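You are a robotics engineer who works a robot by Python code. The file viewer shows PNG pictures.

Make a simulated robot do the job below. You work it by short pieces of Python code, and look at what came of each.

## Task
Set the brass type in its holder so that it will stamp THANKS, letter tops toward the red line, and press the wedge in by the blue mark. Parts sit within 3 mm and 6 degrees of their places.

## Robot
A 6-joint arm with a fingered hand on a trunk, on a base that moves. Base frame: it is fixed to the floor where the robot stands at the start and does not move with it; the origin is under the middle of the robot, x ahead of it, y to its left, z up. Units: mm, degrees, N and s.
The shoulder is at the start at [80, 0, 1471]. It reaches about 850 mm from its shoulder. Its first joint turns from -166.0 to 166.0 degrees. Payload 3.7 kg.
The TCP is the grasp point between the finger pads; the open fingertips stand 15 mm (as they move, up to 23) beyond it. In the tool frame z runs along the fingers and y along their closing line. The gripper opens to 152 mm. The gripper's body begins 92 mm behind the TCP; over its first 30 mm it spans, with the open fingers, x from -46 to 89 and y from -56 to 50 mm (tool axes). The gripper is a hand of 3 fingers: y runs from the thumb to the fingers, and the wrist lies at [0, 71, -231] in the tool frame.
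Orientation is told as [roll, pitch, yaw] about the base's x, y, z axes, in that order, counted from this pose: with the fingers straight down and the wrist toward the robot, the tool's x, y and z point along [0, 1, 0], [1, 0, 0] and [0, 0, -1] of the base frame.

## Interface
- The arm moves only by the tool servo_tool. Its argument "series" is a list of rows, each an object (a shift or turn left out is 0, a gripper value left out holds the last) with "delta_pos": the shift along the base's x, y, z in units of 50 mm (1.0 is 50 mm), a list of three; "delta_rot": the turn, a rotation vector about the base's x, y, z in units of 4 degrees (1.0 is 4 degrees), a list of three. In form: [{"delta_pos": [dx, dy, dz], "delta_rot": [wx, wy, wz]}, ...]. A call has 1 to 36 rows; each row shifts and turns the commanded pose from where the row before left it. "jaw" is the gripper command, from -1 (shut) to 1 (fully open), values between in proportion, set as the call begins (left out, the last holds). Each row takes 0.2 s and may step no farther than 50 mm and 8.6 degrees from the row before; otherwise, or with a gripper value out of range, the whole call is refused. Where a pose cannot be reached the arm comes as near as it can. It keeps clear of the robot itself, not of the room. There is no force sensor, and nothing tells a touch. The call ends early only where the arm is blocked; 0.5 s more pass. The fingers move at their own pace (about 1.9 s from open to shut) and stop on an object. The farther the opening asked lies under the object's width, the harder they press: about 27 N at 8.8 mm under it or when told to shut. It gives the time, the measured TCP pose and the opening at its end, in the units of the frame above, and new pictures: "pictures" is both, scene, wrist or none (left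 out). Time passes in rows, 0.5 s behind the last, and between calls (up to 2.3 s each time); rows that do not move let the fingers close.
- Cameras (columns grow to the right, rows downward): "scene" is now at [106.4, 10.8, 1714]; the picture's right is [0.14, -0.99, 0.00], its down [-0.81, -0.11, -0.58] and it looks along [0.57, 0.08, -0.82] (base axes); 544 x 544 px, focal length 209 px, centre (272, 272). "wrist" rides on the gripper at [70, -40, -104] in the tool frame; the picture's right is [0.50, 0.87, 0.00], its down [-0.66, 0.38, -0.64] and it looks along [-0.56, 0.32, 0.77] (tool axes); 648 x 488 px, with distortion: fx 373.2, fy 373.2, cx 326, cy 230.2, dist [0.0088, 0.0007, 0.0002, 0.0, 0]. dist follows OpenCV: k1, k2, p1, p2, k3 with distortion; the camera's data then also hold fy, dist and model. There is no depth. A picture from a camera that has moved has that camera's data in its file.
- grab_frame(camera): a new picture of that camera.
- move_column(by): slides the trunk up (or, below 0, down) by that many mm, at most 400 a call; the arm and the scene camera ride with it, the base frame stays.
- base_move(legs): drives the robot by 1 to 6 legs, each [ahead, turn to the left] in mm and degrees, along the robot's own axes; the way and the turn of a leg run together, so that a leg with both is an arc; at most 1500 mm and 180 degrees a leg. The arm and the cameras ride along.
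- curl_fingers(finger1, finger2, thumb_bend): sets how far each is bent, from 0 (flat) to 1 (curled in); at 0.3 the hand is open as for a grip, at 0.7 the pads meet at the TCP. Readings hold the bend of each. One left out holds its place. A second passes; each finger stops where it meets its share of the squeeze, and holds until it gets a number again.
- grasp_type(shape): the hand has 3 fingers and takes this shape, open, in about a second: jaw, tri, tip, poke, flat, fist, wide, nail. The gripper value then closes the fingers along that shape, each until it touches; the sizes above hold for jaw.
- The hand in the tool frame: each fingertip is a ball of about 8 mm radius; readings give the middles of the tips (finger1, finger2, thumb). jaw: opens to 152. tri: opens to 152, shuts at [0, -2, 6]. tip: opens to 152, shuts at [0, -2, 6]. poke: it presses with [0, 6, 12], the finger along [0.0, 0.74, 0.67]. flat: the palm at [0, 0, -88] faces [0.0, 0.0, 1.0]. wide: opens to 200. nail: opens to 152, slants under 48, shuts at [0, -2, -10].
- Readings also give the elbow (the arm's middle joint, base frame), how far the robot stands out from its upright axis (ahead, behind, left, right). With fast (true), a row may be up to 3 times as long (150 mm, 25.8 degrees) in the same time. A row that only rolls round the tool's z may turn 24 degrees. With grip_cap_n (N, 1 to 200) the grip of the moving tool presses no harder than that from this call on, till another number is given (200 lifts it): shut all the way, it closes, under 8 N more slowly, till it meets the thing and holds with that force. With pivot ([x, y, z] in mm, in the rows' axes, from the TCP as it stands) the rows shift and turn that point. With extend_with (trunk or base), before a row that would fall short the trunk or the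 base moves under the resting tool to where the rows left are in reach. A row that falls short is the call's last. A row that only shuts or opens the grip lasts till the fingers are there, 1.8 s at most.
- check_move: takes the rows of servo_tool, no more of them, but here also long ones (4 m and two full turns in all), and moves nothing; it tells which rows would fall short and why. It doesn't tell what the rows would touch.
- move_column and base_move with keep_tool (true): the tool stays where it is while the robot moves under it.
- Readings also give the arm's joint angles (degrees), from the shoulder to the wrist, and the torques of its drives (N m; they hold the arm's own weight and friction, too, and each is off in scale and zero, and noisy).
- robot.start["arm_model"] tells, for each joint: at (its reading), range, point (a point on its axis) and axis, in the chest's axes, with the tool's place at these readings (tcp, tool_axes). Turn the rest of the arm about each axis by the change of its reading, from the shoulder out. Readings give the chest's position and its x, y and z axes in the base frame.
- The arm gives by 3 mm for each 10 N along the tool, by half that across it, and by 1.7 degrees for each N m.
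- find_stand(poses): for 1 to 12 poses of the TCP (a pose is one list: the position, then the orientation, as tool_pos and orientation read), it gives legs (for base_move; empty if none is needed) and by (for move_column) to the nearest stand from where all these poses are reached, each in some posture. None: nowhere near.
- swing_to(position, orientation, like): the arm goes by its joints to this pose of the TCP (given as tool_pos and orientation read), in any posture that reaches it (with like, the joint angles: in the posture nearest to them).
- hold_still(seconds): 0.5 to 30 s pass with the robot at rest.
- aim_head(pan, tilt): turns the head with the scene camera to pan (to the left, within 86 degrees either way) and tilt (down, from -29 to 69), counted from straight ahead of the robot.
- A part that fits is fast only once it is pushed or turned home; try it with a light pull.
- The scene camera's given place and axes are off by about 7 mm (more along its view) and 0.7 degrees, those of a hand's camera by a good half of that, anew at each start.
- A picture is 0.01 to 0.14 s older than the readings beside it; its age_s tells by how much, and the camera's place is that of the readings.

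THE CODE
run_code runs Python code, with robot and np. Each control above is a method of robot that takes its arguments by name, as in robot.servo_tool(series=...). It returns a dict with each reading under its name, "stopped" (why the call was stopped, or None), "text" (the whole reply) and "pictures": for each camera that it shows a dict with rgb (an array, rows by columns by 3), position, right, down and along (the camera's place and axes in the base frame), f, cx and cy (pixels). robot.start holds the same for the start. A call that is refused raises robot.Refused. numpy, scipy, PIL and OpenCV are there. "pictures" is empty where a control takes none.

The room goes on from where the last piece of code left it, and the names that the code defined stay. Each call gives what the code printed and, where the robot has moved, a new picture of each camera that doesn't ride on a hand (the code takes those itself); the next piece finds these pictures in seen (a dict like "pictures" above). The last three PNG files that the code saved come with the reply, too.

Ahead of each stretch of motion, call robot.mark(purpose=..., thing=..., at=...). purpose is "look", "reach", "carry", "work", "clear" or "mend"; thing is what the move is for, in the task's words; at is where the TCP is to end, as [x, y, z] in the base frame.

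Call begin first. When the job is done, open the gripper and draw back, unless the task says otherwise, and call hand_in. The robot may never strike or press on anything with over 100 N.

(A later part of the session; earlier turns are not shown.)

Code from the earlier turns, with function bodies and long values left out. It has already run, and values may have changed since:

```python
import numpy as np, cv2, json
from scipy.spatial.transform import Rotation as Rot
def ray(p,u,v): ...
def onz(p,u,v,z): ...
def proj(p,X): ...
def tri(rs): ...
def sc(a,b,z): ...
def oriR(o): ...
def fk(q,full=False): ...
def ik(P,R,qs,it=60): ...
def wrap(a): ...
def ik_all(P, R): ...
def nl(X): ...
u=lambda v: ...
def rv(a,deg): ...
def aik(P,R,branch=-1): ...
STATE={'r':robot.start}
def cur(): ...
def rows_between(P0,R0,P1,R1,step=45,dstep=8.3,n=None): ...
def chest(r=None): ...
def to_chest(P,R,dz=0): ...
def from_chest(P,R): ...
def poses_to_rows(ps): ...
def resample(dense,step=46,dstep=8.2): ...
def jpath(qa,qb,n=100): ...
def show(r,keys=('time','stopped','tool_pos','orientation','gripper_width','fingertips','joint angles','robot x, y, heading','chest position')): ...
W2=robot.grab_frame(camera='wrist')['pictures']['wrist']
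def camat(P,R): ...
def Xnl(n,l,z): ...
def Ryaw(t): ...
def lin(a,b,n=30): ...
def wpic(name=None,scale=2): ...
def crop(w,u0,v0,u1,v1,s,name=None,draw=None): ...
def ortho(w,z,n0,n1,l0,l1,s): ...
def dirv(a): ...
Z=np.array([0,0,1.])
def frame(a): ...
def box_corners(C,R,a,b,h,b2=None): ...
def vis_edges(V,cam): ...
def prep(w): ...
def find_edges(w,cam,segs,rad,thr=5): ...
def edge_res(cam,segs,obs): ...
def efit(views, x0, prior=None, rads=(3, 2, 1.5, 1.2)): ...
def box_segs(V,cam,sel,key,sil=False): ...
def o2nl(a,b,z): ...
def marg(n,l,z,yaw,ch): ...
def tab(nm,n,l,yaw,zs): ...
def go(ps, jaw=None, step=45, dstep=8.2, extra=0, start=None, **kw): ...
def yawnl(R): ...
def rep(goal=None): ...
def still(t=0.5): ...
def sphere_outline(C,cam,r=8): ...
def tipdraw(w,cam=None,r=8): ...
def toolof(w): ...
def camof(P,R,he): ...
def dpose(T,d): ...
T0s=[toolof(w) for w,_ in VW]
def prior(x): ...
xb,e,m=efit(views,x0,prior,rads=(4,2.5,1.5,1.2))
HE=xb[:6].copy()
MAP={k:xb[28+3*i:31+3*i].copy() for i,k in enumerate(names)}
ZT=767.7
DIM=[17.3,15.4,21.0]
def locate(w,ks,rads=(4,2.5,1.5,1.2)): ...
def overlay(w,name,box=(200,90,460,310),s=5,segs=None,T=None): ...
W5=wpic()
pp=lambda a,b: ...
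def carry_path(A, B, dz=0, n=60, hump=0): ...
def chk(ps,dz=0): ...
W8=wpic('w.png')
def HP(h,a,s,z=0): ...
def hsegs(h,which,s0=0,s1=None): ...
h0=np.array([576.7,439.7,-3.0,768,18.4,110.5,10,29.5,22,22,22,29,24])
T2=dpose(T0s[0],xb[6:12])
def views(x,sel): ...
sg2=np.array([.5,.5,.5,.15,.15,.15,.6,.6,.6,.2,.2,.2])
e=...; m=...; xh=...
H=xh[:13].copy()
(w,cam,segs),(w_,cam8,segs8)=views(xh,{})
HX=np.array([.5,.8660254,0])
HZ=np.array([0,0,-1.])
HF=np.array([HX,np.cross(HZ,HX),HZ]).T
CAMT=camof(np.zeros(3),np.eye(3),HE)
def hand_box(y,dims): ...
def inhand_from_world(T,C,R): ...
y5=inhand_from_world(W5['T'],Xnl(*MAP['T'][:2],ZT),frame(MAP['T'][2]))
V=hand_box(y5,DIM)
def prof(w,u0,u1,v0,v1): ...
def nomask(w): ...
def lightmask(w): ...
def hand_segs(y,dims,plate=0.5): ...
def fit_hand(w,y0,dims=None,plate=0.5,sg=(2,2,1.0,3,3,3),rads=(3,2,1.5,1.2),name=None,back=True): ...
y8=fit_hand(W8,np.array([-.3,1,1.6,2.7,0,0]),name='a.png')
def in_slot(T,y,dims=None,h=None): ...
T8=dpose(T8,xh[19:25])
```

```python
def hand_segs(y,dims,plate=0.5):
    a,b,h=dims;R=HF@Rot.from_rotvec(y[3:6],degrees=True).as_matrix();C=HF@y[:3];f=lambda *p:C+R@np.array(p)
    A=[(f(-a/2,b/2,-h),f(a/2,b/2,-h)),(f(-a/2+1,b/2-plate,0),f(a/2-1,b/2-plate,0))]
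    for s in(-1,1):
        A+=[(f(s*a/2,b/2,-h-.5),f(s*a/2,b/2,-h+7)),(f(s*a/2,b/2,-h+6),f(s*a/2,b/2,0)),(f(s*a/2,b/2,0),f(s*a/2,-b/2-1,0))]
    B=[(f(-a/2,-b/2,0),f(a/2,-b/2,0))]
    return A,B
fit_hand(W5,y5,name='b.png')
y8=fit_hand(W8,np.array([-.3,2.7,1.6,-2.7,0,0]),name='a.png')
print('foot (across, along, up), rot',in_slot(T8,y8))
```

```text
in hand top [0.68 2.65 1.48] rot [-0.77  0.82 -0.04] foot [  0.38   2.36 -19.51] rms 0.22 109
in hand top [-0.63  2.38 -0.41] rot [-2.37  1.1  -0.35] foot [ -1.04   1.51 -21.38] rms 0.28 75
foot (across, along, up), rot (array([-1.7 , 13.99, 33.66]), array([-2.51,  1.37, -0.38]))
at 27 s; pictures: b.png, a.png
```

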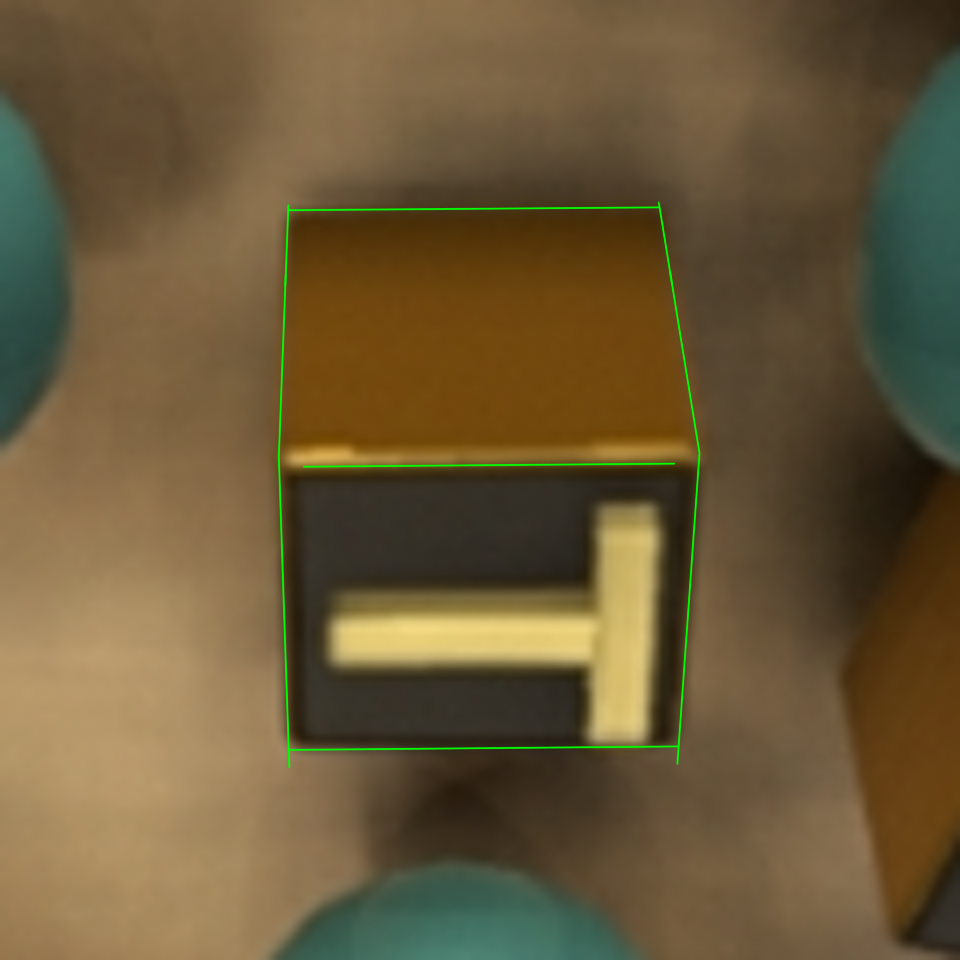

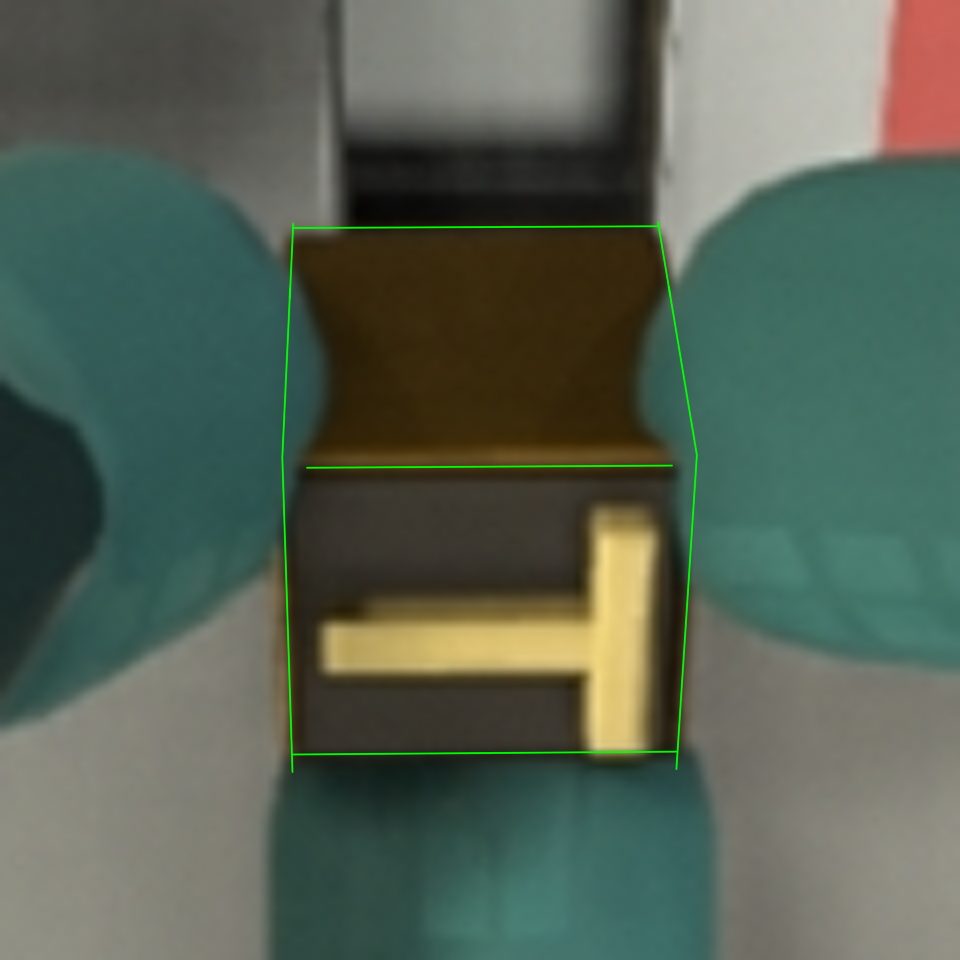

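```python
def tool_for(y,across,along,up,dims=None,rot=(0,0,0),flip=False):
    dims=dims or DIM;Fh=frame(H[2])
    Rb=Fh@Rot.from_rotvec(rot,degrees=True).as_matrix()@(np.diag([-1,-1,1]) if flip else np.eye(3))
    R=Rb@(HF@Rot.from_rotvec(y[3:6],degrees=True).as_matrix()).T
    top=HP(H,across,along,up)+Rb[:,2]*dims[2]
    return top-R@HF@y[:3],Rot.from_matrix(R).as_matrix()
def locate_h(w,segf,rads=(3,2,1.5,1.2),T=None,sg=(.7,.7,.7,.22,.22,.22)):
    T=T or toolof(w)
    views=lambda x,sel:[(w,camof(*dpose(T,x),HE),segf)]
    x,e,m=efit(views,np.zeros(6),lambda x:np.repeat(x/np.array(sg)*0.3,4),rads=rads)
    Tt=dpose(T,x);print('locate',nl(Tt[0]),round(yawnl(Tt[1]),2),'corr',x,'rms',round(e,2),m);w['T']=Tt;w['segs']=segf;return Tt
yT=np.array([-0.6,3.6,1.7,-2.6,0.8,-0.4])
print(in_slot(T8,yT))
G=tool_for(yT,0,10.2,3.0);print(nl(G[0]),yawnl(G[1]),aik(*to_chest(*G)))
go(lin(T8,G),step=9)
W9=wpic();T9=locate_h(W9,hsegs(H,['sn','sf','on','of','r0'],20,70));print(in_slot(T9,yT))
V=T9[0]+hand_box(yT,DIM)@T9[1].T
overlay(W9,'a.png',box=(230,40,440,250),segs=hsegs(H,['sn','sf','on','of','r0','e0'])+[(V[i],V[j]) for i,j in vis_edges(V,camof(*T9,HE)['position'])])
crop(W9,280,120,390,240,9,'b.png');
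```

```text
(array([-1.55, 15.13, 35.76]), array([-2.74,  1.07, -0.43]))
[577.87 446.18 789.47] -32.5256174711121 (array([ -14.88,   20.08,    0.  ,   54.48,   31.1 , -101.14,   45.73]), np.float64(13.864957933812676))
t=27.8 stop=None nl=[576.31 447.19 792.4 ] yaw=-32.5 rp=[2.7, 1.0] w=18.1 bend=[0.66, 0.68, 0.64] ch=1431.1 err=[-1.57  1.01  2.93] [0.34 0.21 0.02]
   tips [[14.5, 8.1, 5.8], [-10.9, 7.0, 5.3], [-0.2, -18.0, 5.3]] q [-14.9, 20.4, 0.0, 54.1, 31.4, -101.1, 45.7] tq [0.31, 9.87, 0.62, 4.3, 0.46, -0.39, -0.05]
locate [577.56 447.02 789.65] -32.43 corr [ 0.02 -0.01 -2.26 -0.11 -0.1   0.05] rms 0.4 187
(array([-0.38, 11.07,  3.19]), array([0.15, 0.06, 0.1 ]))
at 28 s; pictures: scene, a.png, b.png
```

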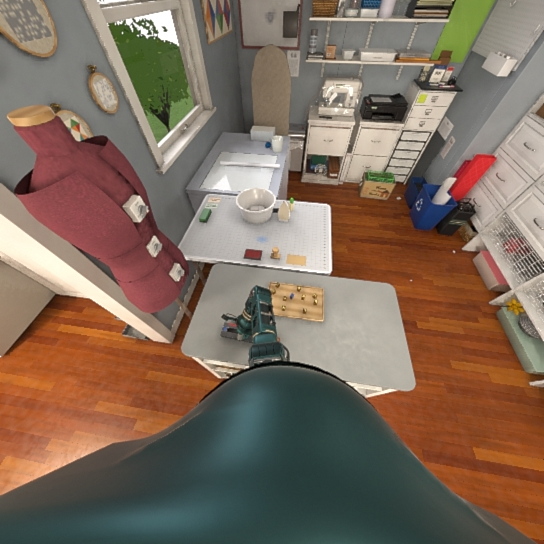

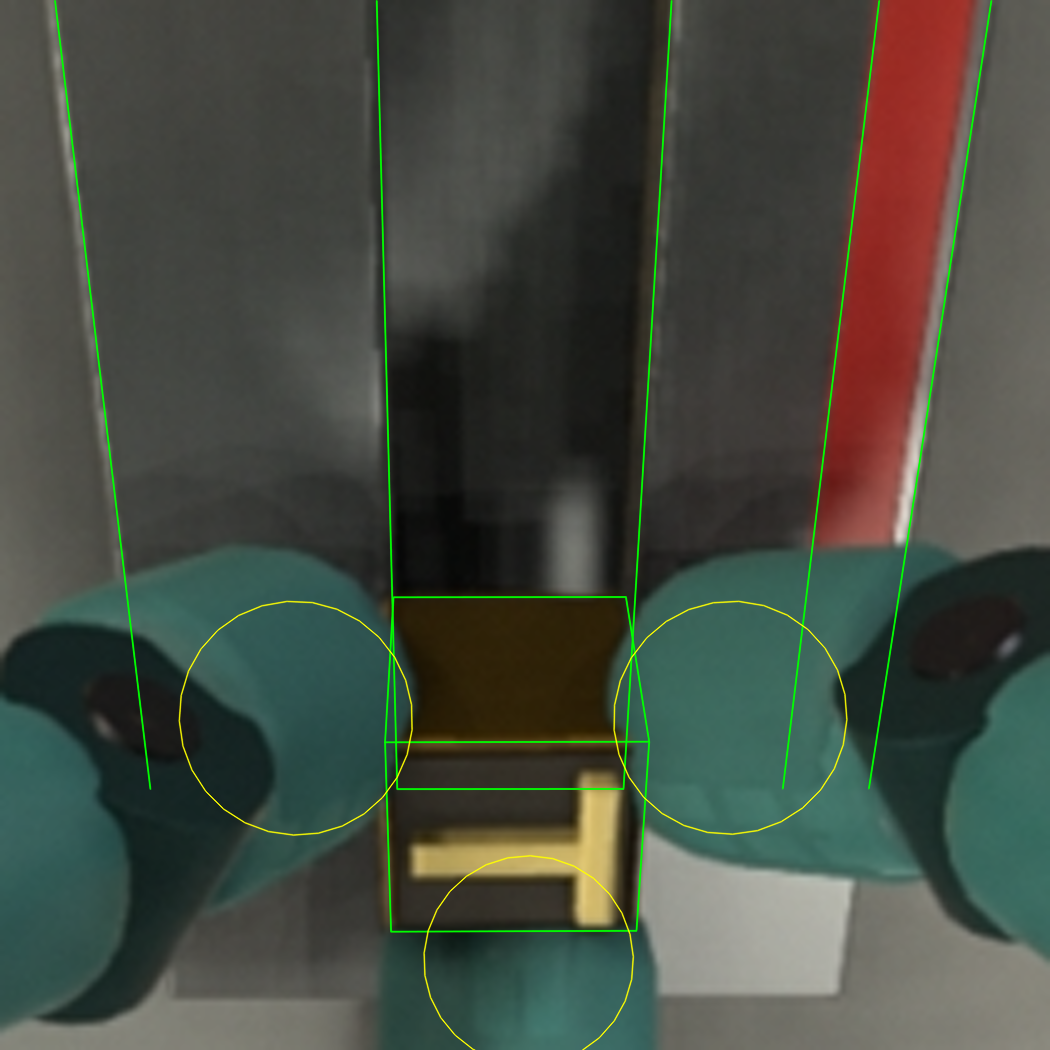

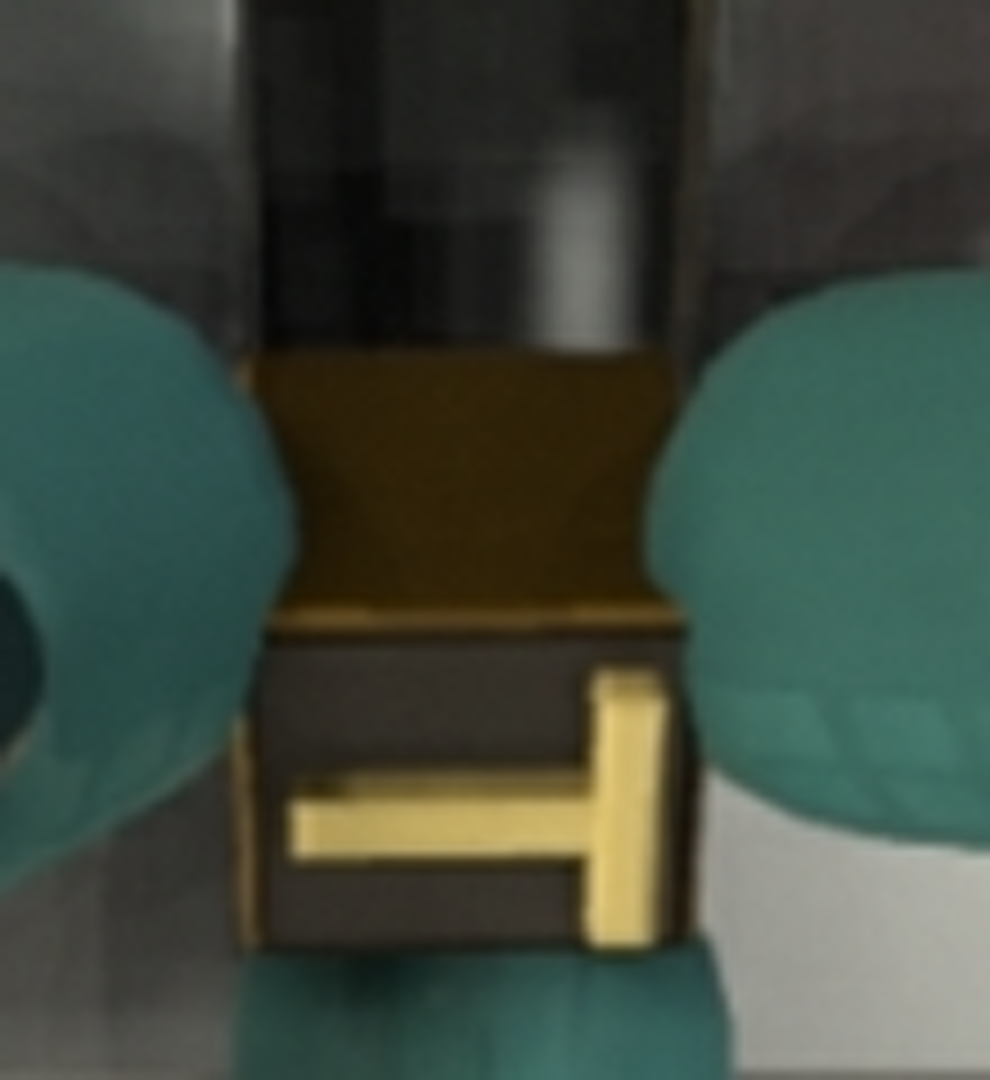

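```python
def hprof(w,v0,v1,u0,u1):
    a=w['rgb'][v0:v1,u0:u1].astype(float).mean(0);print(v0,v1,' '.join(f"{u0+i}:{int(a[i,0])}/{int(a[i,2])}" for i in range(len(a))))
for w in (W9,W8):
    hprof(w,216,222,301,314);hprof(w,216,222,351,364);hprof(w,160,163,301,314);hprof(w,160,163,349,362)
hprof(W9,135,155,300,314);hprof(W9,135,155,350,364)
hprof(W9,45,65,298,312);hprof(W9,45,65,356,370)
c=camof(*T9,HE)
for s in (17,20,60):print(s,proj(c,[HP(H,-9.4,s),HP(H,9.4,s),HP(H,-9.4,s,-10),HP(H,9.4,s,-10)]).ravel())
print(proj(CAMT,hand_box(yT,[18,16,21])))
```

```text
216 222 301:54/49 302:54/49 303:54/49 304:54/46 305:55/40 306:72/43 307:92/53 308:59/26 309:40/20 310:47/34 311:48/36 312:50/38 313:52/38
216 222 351:178/96 352:133/71 353:78/40 354:51/29 355:31/12 356:47/27 357:101/82 358:148/136 359:152/143 360:150/143 361:150/143 362:153/146 363:154/148
160 163 301:46/78 302:44/74 303:43/69 304:43/61 305:48/52 306:60/47 307:63/36 308:43/11 309:36/5 310:37/6 311:39/8 312:40/9 313:40/9
160 163 349:42/8 350:43/8 351:43/8 352:42/9 353:39/10 354:39/16 355:42/28 356:35/29 357:32/35 358:51/61 359:59/76 360:59/82 361:58/83
216 222 301:124/113 302:122/111 303:119/108 304:119/106 305:120/101 306:116/84 307:115/73 308:69/32 309:44/20 310:52/36 311:53/40 312:54/41 313:55/41
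216 222 351:193/105 352:146/79 353:88/45 354:58/33 355:35/14 356:45/21 357:83/58 358:106/86 359:110/97 360:110/99 361:109/99 362:111/100 363:112/101
160 163 301:52/86 302:50/82 303:52/78 304:61/79 305:83/92 306:105/102 307:93/76 308:67/41 309:57/26 310:56/25 311:57/26 312:59/27 313:60/27
160 163 349:53/15 350:52/14 351:53/15 352:51/14 353:49/18 354:82/59 355:141/126 356:167/157 357:163/159 358:135/137 359:95/104 360:72/90 361:65/89
135 155 300:45/44 301:44/44 302:44/43 303:43/42 304:43/42 305:45/43 306:44/41 307:39/36 308:31/29 309:14/13 310:13/12 311:17/16 312:18/17 313:18/17
135 155 350:44/42 351:31/30 352:23/21 353:20/17 354:25/19 355:37/29 356:43/33 357:43/34 358:42/35 359:41/37 360:42/39 361:43/40 362:44/41 363:44/41
45 65 298:65/61 299:66/62 300:66/62 301:66/62 302:68/65 303:71/67 304:55/52 305:42/39 306:45/43 307:52/50 308:54/52 309:54/52 310:53/51 311:54/52
45 65 356:34/32 357:32/31 358:31/28 359:33/26 360:44/33 361:53/39 362:57/42 363:67/55 364:82/75 365:79/74 366:69/66 367:68/65 368:66/62 369:64/60
17 [307.62 159.37 356.84 159.39 308.34 148.19 354.95 148.23]
20 [307.43 152.09 357.28 152.13 308.16 141.17 355.35 141.22]
60 [304.29  33.27 364.55  33.53 305.37  27.81 361.77  28.06]
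[[360.46 187.04]
 [305.41 187.17]
 [306.74 226.52]
 [357.75 226.34]
 [355.66 158.16]
 [307.24 158.23]
 [308.3  195.03]
 [353.56 194.91]]
at 28 s; pictures: none, as the robot has not moved
```

```python
DIM=[17.9,15.9,21.0]
def smove(steps,jaw=None,**kw):
    # steps in the slot's axes (across, along, up), one row each
    Fh=frame(H[2]);rows=[{'delta_pos':(Fh@np.array(s[:3],float)/50).tolist(),'delta_rot':((Fh@np.array(s[3:],float)/4).tolist() if len(s)>3 else [0,0,0])} for s in steps]
    if jaw is not None:kw['jaw']=jaw/76-1
    r=robot.servo_tool(series=rows,**kw);STATE['r']=r;rep();return r
endsegs=lambda h:[(HP(h,-h[7],-h[8]),HP(h,-12,-h[8])),(HP(h,12,-h[8]),HP(h,h[7],-h[8]))]
yT=np.array([-0.9,3.6,1.7,-2.6,1.3,-0.4])
T9=locate_h(W9,hsegs(H,['sn','sf','on','of','r0'],20,70)+endsegs(H));print(in_slot(T9,yT))
smove([(0.8,0,-0.5),(0,0,-2),(0,0,-2.5),(0,0,-2.5)])
W10=wpic();T10=locate_h(W10,hsegs(H,['sn','sf','on','of','r0'],22,70)+endsegs(H));print(in_slot(T10,yT))
def ov_hand(w,y,name,dims=None,box=(230,40,440,260),s=5,more=[]):
    T=w['T'];V=T[0]+hand_box(y,dims or DIM)@T[1].T
    overlay(w,name,box=box,s=s,segs=hsegs(H,['sn','sf','on','of','r0','e0','o0','e1','o1'])+more+[(V[i],V[j]) for i,j in vis_edges(V,camof(*T,HE)['position'])])
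ov_hand(W10,yT,'a.png');crop(W10,280,120,390,240,9,'b.png');
```

```text
locate [577.36 446.66 789.72] -32.48 corr [-0.29 -0.29 -2.19 -0.31 -0.35 -0.01] rms 0.37 216
(array([-0.95, 10.66,  3.25]), array([0.05, 0.26, 0.05]))
t=29.1 stop=None nl=[576.91 446.66 782.3 ] yaw=-32.5 rp=[2.6, 0.9] w=17.4 bend=[0.66, 0.68, 0.64] ch=1431.0
   tips [[14.5, 8.1, 5.8], [-10.9, 7.0, 5.3], [-0.2, -18.0, 5.3]] q [-14.8, 21.4, 0.0, 50.6, 31.0, -99.1, 44.3] tq [0.07, 10.64, 0.64, 4.38, 0.52, -0.37, -0.04]
locate [578.02 445.87 781.93] -32.53 corr [-0.04 -1.14 -0.87 -0.35 -0.6   0.02] rms 0.44 199
(array([-0.17,  9.91, -4.55]), array([0.05, 0.04, 0.01]))
at 29 s; pictures: scene, a.png, b.png
```

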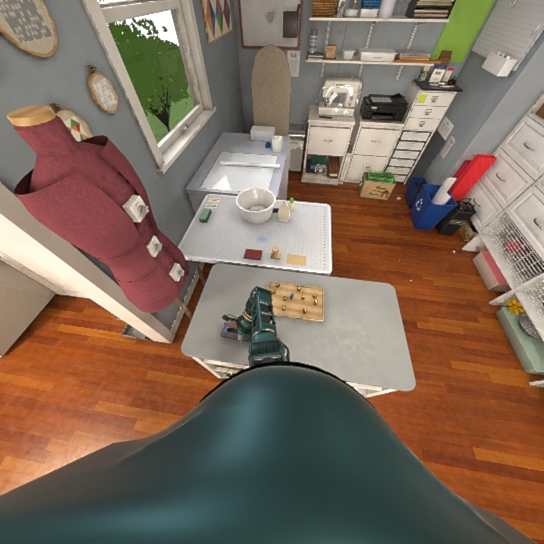

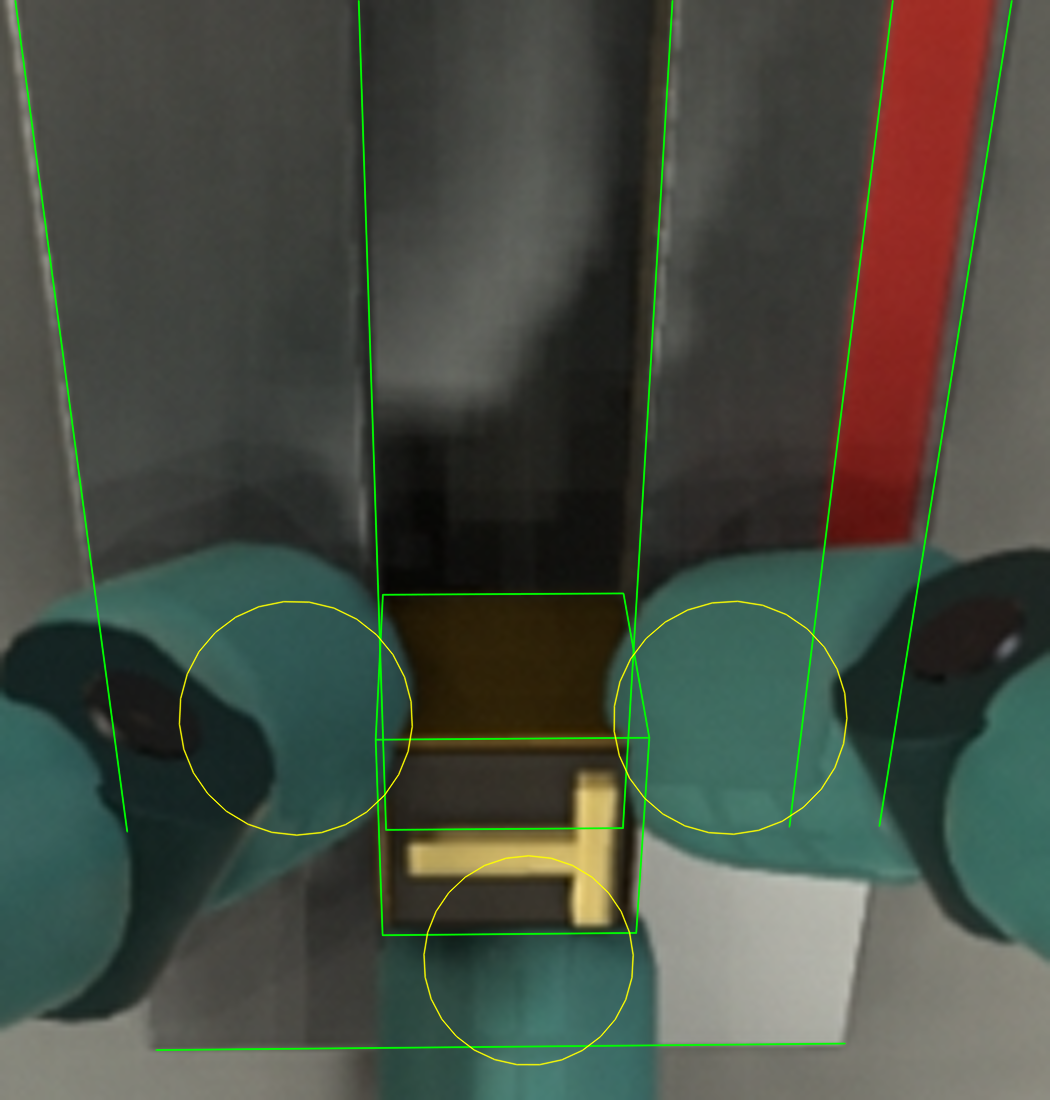

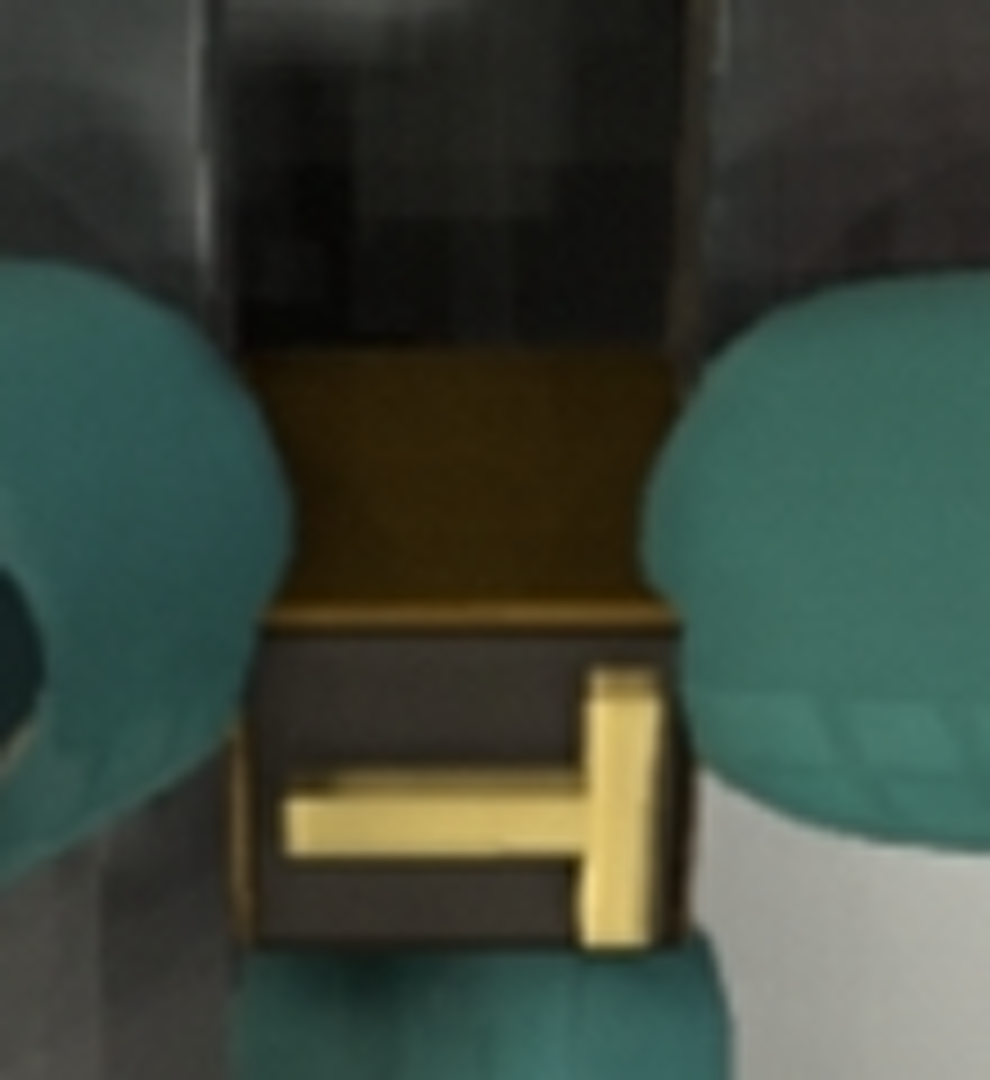

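```python
smove([(0.1,-1.3,0.2),(0,-1.2,0.1)])
W11=wpic();T11=locate_h(W11,hsegs(H,['sn','sf','on','of','r0'],22,70)+endsegs(H));print(in_slot(T11,yT))
crop(W11,280,120,390,240,9,'b.png')
robot.mark(purpose='clear',thing='brass type T',at=(T11[0]+[0,0,30]).tolist())
smove([(0,0,0)]*3+[(0,0,5),(0,0,10),(0,0,15)],jaw=38)
W12=wpic();T12=locate_h(W12,hsegs(H,['sn','sf','on','of','r0'],22,70));
overlay(W12,'a.png',box=(230,40,440,260),segs=hsegs(H,['sn','sf','on','of','r0','e0','o0']))
```

```text
t=30.0 stop=None nl=[577.61 446.16 782.6 ] yaw=-32.5 rp=[2.7, 0.9] w=17.5 bend=[0.66, 0.68, 0.64] ch=1431.1
   tips [[14.5, 8.1, 5.8], [-10.9, 7.0, 5.3], [-0.2, -18.0, 5.3]] q [-14.6, 21.3, 0.0, 50.7, 31.0, -99.2, 44.1] tq [0.32, 10.36, 0.64, 4.34, 0.33, -0.31, -0.01]
locate [578.07 444.1  781.68] -32.59 corr [-0.41 -1.86 -0.63 -0.17 -0.21 -0.09] rms 0.51 204
(array([-0.16,  8.16, -4.79]), array([ 0.1 ,  0.43, -0.05]))
t=32.5 stop=None nl=[577.24 445.08 811.5 ] yaw=-32.5 rp=[2.6, 0.9] w=38.1 bend=[0.6, 0.6, 0.6] ch=1431.0
   tips [[24.1, 14.3, 6.9], [-24.3, 14.2, 5.6], [0.2, -28.5, 5.4]] q [-14.6, 18.7, 0.0, 61.6, 31.9, -106.3, 48.6] tq [-0.09, 10.41, 0.61, 3.97, 0.48, -0.33, -0.04]
locate [578.11 444.67 810.67] -32.45 corr [-0.05  0.02 -1.25 -0.02 -0.02  0.05] rms 0.41 186
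at 33 s; pictures: scene, b.png, a.png
```

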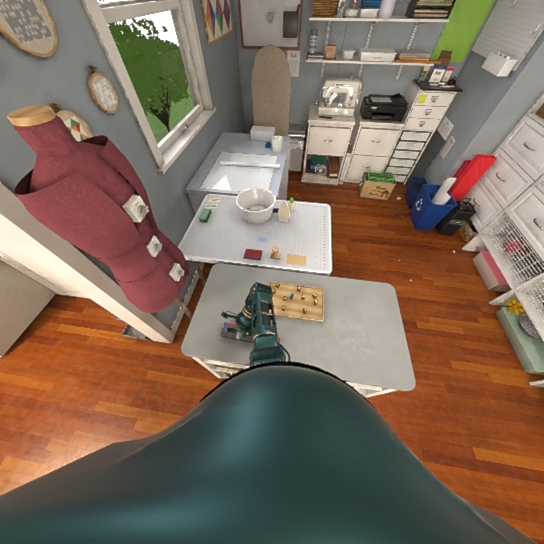

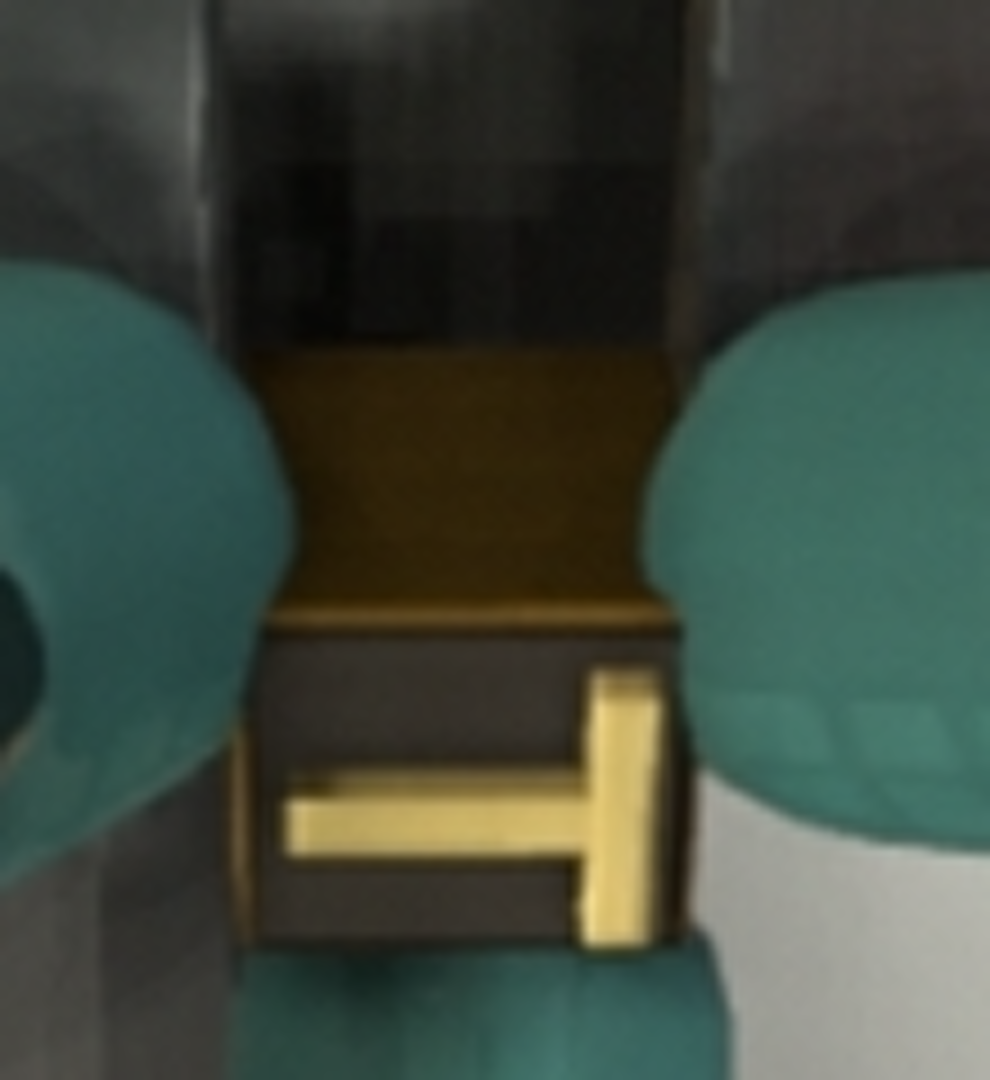

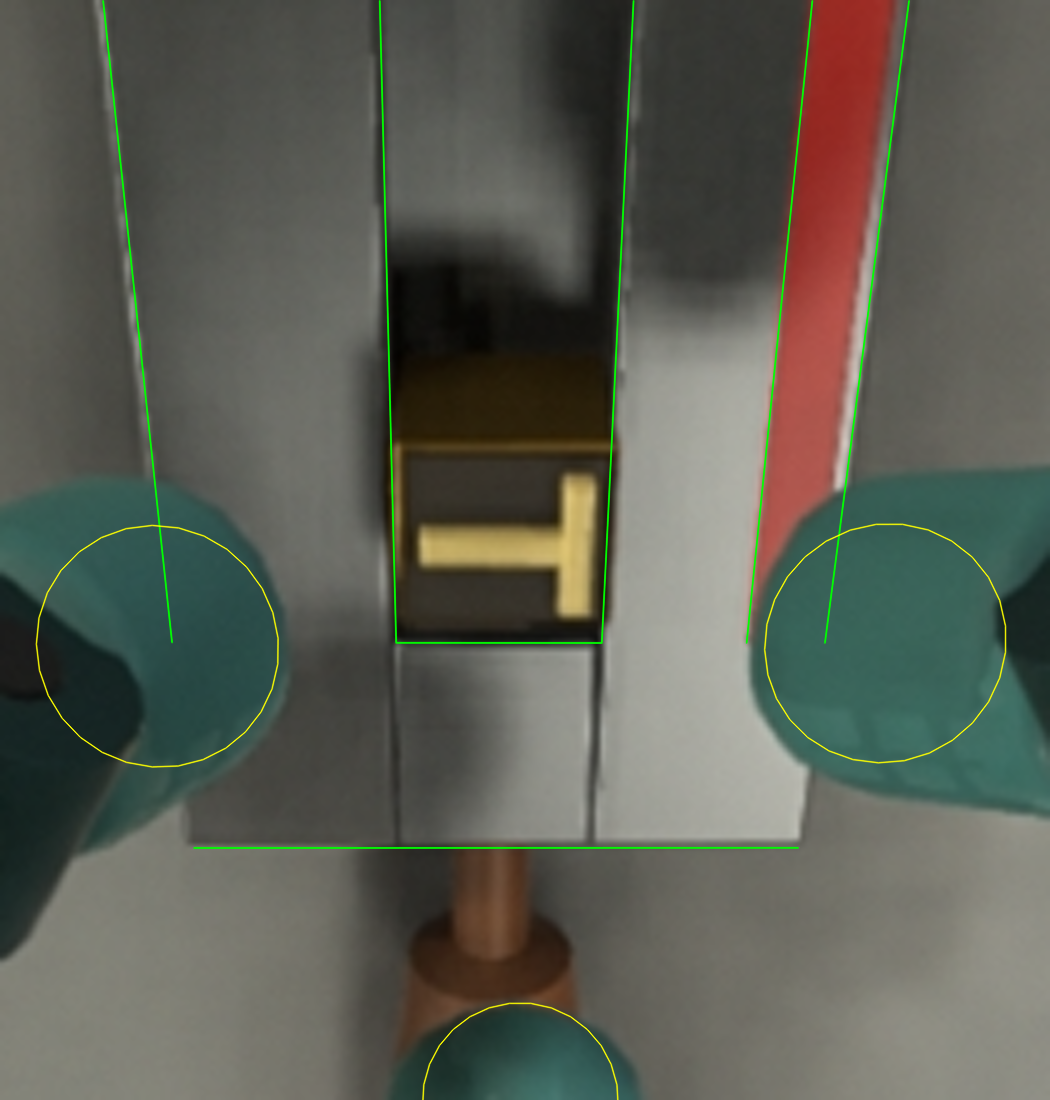

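```python
def slot_box(a,s,up,rot=(0,0,0),dims=None):
    dims=dims or DIM;R=frame(H[2])@Rot.from_rotvec(rot,degrees=True).as_matrix()
    return box_corners(HP(H,a,s,up)+R[:,2]*dims[2],R,*dims)
def ebox(V,cam): return [(V[i],V[j]) for i,j in vis_edges(V,cam['position'])]
DIM=[17.8,15.5,21.0]
T12=locate_h(W12,hsegs(H,['sn','sf','on','of','r0'],25,70)+hsegs(H,['e0'])+endsegs(H))
c12=camof(*T12,HE)
for s in (8,12,14,16):print(s,proj(c12,slot_box(0,s,-10))[[0,3,4]].ravel())
print(prof(W12,318,330,105,172))
crop(W12,280,85,390,195,9,'b.png');
```

```text
locate [577.68 446.27 811.67] -32.56 corr [ 0.06  1.68 -0.25 -1.36 -0.03 -0.05] rms 0.45 228
8 [352.58 146.74 350.85 180.   349.15 125.98]
12 [353.06 137.46 351.27 171.8  349.54 117.31]
14 [353.31 132.7  351.49 167.61 349.74 112.87]
16 [353.56 127.85 351.71 163.35 349.94 108.37]
[(105, 11, 10, 7), (106, 12, 11, 8), (107, 11, 11, 7), (108, 12, 11, 8), (109, 14, 12, 7), (110, 18, 14, 7), (111, 23, 17, 7), (112, 26, 19, 5), (113, 29, 21, 5), (114, 31, 23, 6), (115, 34, 25, 7), (116, 36, 26, 7), (117, 38, 28, 8), (118, 40, 29, 9), (119, 40, 30, 9), (120, 41, 30, 9), (121, 41, 30, 9), (122, 41, 30, 9), (123, 42, 31, 9), (124, 42, 31, 9), (125, 43, 32, 10), (126, 43, 32, 9), (127, 45, 31, 5), (128, 62, 46, 14), (129, 80, 63, 32), (130, 61, 47, 23), (131, 49, 40, 25), (132, 55, 49, 39), (133, 55, 51, 42), (134, 55, 51, 42), (135, 56, 51, 42), (136, 55, 50, 42), (137, 55, 50, 41), (138, 55, 50, 42), (139, 54, 50, 42), (140, 53, 50, 41), (141, 50, 46, 37), (142, 48, 44, 35), (143, 47, 41, 29), (144, 58, 49, 27), (145, 106, 91, 53), (146, 146, 127, 72), (147, 169, 148, 83), (148, 184, 162, 92), (149, 191, 169, 97), (150, 193, 171, 100), (151, 188, 167, 101), (152, 159, 141, 87), (153, 98, 85, 49), (154, 56, 48, 28), (155, 52, 47, 36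), (156, 52, 49, 41), (157, 53, 49, 41), (158, 54, 50, 41), (159, 54, 50, 42), (160, 54, 51, 42), (161, 54, 50, 42), (162, 54, 49, 40), (163, 51, 46, 36), (164, 48, 42, 33), (165, 42, 38, 30), (166, 25, 23, 19), (167, 21, 21, 18), (168, 39, 39, 36), (169, 76, 77, 73), (170, 102, 103, 98), (171, 100, 101, 96)]
at 33 s; pictures: b.png
```

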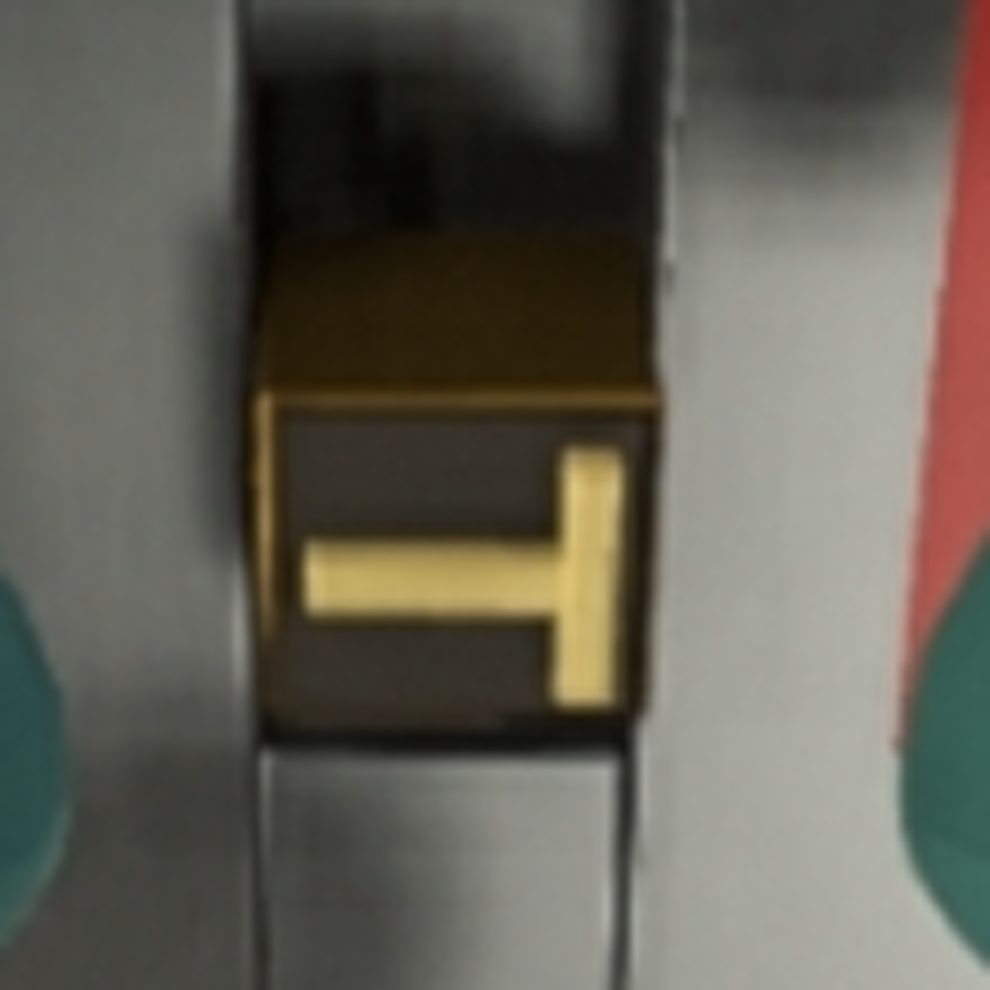

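```python
def pick_pose(k,z,delta=9.0):
    x=MAP[k];return Xnl(x[0],x[1],z)+delta*dirv(x[2]+90),Ryaw(x[2]+150)
Gh=pick_pose('H',800)
dz=1245-1431
Mid=(Xnl(750,215,850),Gh[1])
print([aik(*to_chest(*Mid,d))[1] for d in (0,dz)],aik(*to_chest(*Gh,dz)),aik(*to_chest(*pick_pose('H',768),dz)))
ps=carry_path(T12,Mid,hump=8);m=chk(ps);chk(lin(Mid,Gh),dz)
print(robot.check_move(series=poses_to_rows(resample(ps,45,8.2)))['text'])
if m>1.5:
    robot.mark(purpose='reach',thing='brass type H',at=pick_pose('H',769)[0].tolist())
    go(ps,jaw=31)
    r=robot.move_column(by=dz,keep_tool=True);STATE['r']=r;rep()
    go(lin(toolof(wpic()),Gh),step=25)
    W13=wpic();T13=locate(W13,['H','F','K','A']);overlay(W13,'a.png',box=(130,40,520,330),s=3)
```

```text
[np.float64(40.435684377998186), np.float64(15.306839064538025)] (array([   5.9 ,   49.12,    0.  ,   44.67,  -36.83,  -77.64, -111.5 ]), np.float64(37.36018176762157)) (array([   5.9 ,   50.89,    0.  ,   33.95,  -38.39,  -70.54, -105.82]), np.float64(31.951376258462325))
margin 7.3 max tilt 31.2 min z 811.7
margin 15.3 max tilt 0.0 min z 800.0
every row is in reach
fingertips at the last pose, as now bent (base frame): [[755.0, -29.0, 845.0], [803.0, -29.0, 844.0], [779.0, -71.0, 846.0]]
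t=37.2 stop=None nl=[751.96 215.03 850.9 ] yaw=109.1 rp=[1.0, 0.8] w=31.3 bend=[0.62, 0.62, 0.62] ch=1431.4 err=[1.96 0.03 0.9 ] [-0.8   1.    0.11]
   tips [[21.2, 11.8, 6.0], [-20.1, 11.8, 5.9], [0.1, -23.6, 6.7]] q [1.4, 36.7, 0.0, 39.3, -42.2, -67.2, -96.4] tq [0.3, 13.75, 0.54, 4.36, -0.59, 0.06, 0.05]
t=40.5 stop=None nl=[752.44 214.88 851.2 ] yaw=109.0 rp=[1.0, 0.8] w=31.3 bend=[0.62, 0.62, 0.62] ch=1245.9
   tips [[21.2, 11.8, 6.0], [-20.1, 11.8, 5.9], [0.1, -23.6, 6.7]] q [1.4, 36.2, 0.0, 81.7, -38.9, -99.6, -123.4] tq [0.2, 14.34, 0.61, 4.49, -0.46, 0.34, 0.05]
t=41.8 stop=None nl=[819.22 174.2  801.4 ] yaw=109.0 rp=[0.4, 0.0] w=31.3 bend=[0.62, 0.62, 0.62] ch=1245.9 err=[-0.56 -1.17  1.4 ] [0.   0.4  0.01]
   tips [[21.2, 11.8, 6.0], [-20.1, 11.8, 5.9], [0.1, -23.6, 6.7]] q [5.9, 49.7, 0.0, 43.9, -37.0, -77.7, -111.5] tq [0.24, 16.82, 0.62, 5.05, -0.47, 0.06, -0.03]
locate [818.87 174.34 802.89] 108.88 corr [-0.69  0.58  1.36 -0.52  0.17 -0.11] rms 0.62 220
at 42 s; pictures: scene, a.png
```

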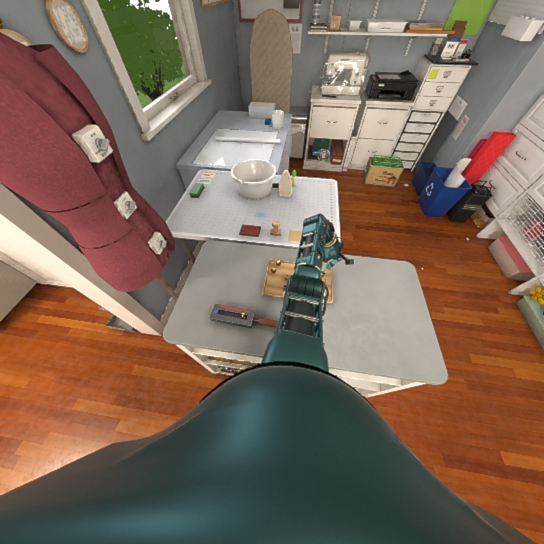

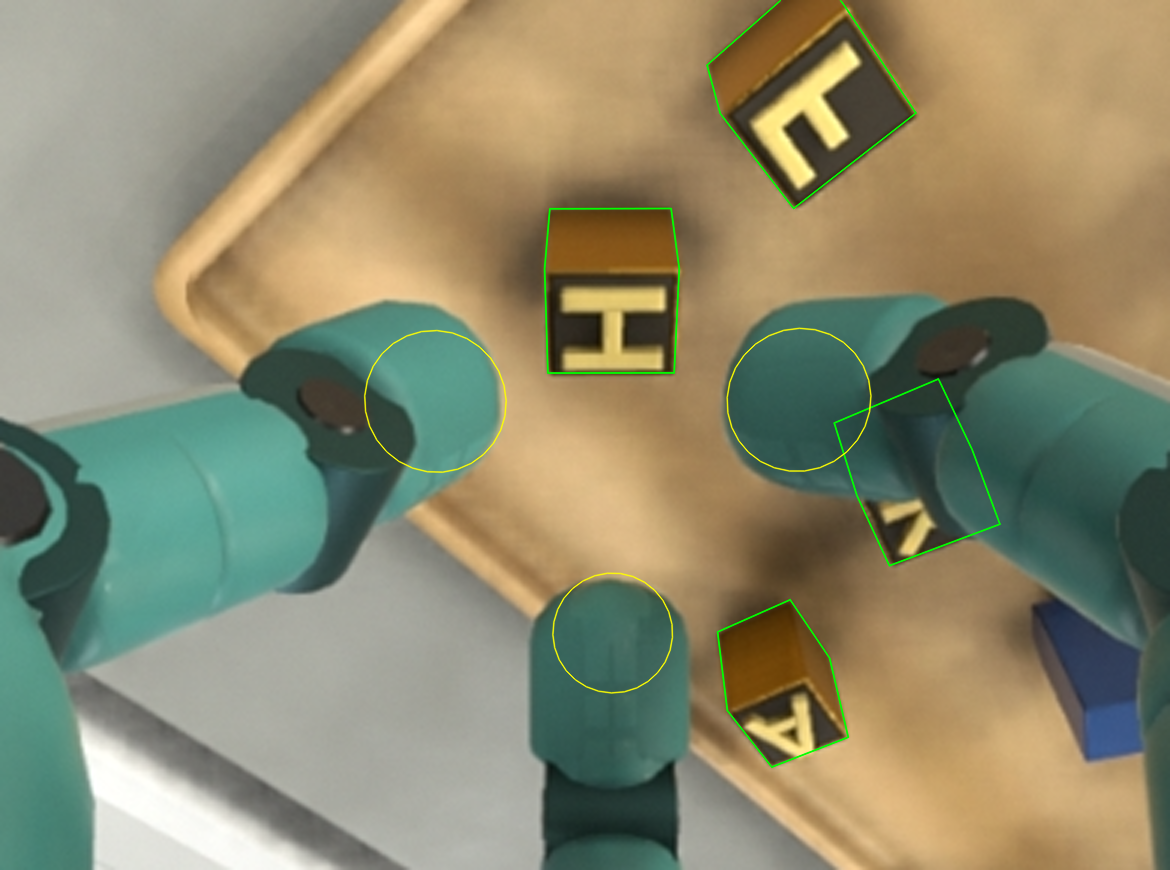

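```python
DIMS=[17.3,15.4,21.0]
def locate(w,ks,rads=(4,2.5,1.5,1.2)):
    T=toolof(w)
    def views(x,sel):
        cam=camof(*dpose(T,x),HE);segs=[]
        for k in ks: segs+=box_segs(box_corners(Xnl(MAP[k][0],MAP[k][1],ZT),frame(MAP[k][2]),*DIMS),cam,sel,k,sil=True)
        return [(w,cam,segs)]
    x,e,m=efit(views,np.zeros(6),lambda x:np.repeat(x/np.array([.7,.7,.7,.25,.25,.25])*0.3,3),rads=rads)
    Tt=dpose(T,x);print('locate',nl(Tt[0]),round(yawnl(Tt[1]),2),'corr',x,'rms',round(e,2),m)
    w['T']=Tt;w['segs']=views(x,{})[0][2];return Tt
def refit(w,k,T):
    cam=camof(*T,HE)
    def views(x,sel): return [(w,cam,box_segs(box_corners(Xnl(x[0],x[1],ZT),frame(x[2]),*DIMS),cam,sel,k,sil=True))]
    x,e,m=efit(views,MAP[k],lambda x:(x-MAP[k])*.1,rads=(3,2,1.2));print('refit',k,x,x-MAP[k],round(e,2),m);return x
T13=locate(W13,['H','A','F']);MAP['H']=refit(W13,'H',T13);refit(W13,'F',T13)
# distal joint of finger1: screw head seen on its side face
o,d=ray(CAMT,130+953/3,40+352/3);nrm=np.array([.5,-.866,0]);X=o+d*(9.5-o@nrm)/(d@nrm);print('screw r,z',X@np.array([.866,.5,0]),X[2])
G=pick_pose('H',770,9.3);print(nl(G[0]))
Fc=box_corners(Xnl(*MAP['F'][:2],ZT),frame(MAP['F'][2]),*DIM)[:4]
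for c in Fc:
    t=G[1].T@(c-G[0]);print('F corner r,lateral',round(t@[.866,.5,0],1),round(t@nrm,1))
mid=(G[0]+[0,0,22],G[1])
go(lin(T13,mid)+lin(mid,G)[1:],step=8)
W14=wpic();T14=locate(W14,['H','A','F']);overlay(W14,'a.png',box=(200,40,480,290))
```

```text
locate [818.83 174.23 801.56] 108.84 corr [-0.77  0.48  0.03  0.02 -0.25 -0.15] rms 0.34 195
refit H [813.41 168.13 -40.99] [-0.46 -0.45  0.03] 0.64 73
refit F [777.24 164.11  -0.36] [ 0.05  0.   -0.25] 0.3 83
screw r,z 40.773754710467145 -12.656984935913712
[819.51 175.15 770.  ]
F corner r,lateral 32.2 9.6
F corner r,lateral 49.7 13.0
F corner r,lateral 46.7 28.2
F corner r,lateral 29.2 24.8
t=42.9 stop=None nl=[818.28 176.31 768.6 ] yaw=109.1 rp=[0.2, 0.0] w=31.3 bend=[0.62, 0.62, 0.62] ch=1246.0 err=[-1.23  1.16 -1.4 ] [-0.    0.2   0.09]
   tips [[21.2, 11.8, 6.0], [-20.1, 11.8, 5.9], [0.1, -23.6, 6.7]] q [5.8, 51.5, 0.0, 32.7, -38.7, -70.4, -105.4] tq [-0.02, 17.01, 0.64, 5.24, -0.59, 0.1, 0.02]
locate [818.52 175.38 768.38] 108.8 corr [-0.68 -0.64 -0.15  0.2   0.11 -0.27] rms 0.44 244
at 43 s; pictures: scene, a.png
```

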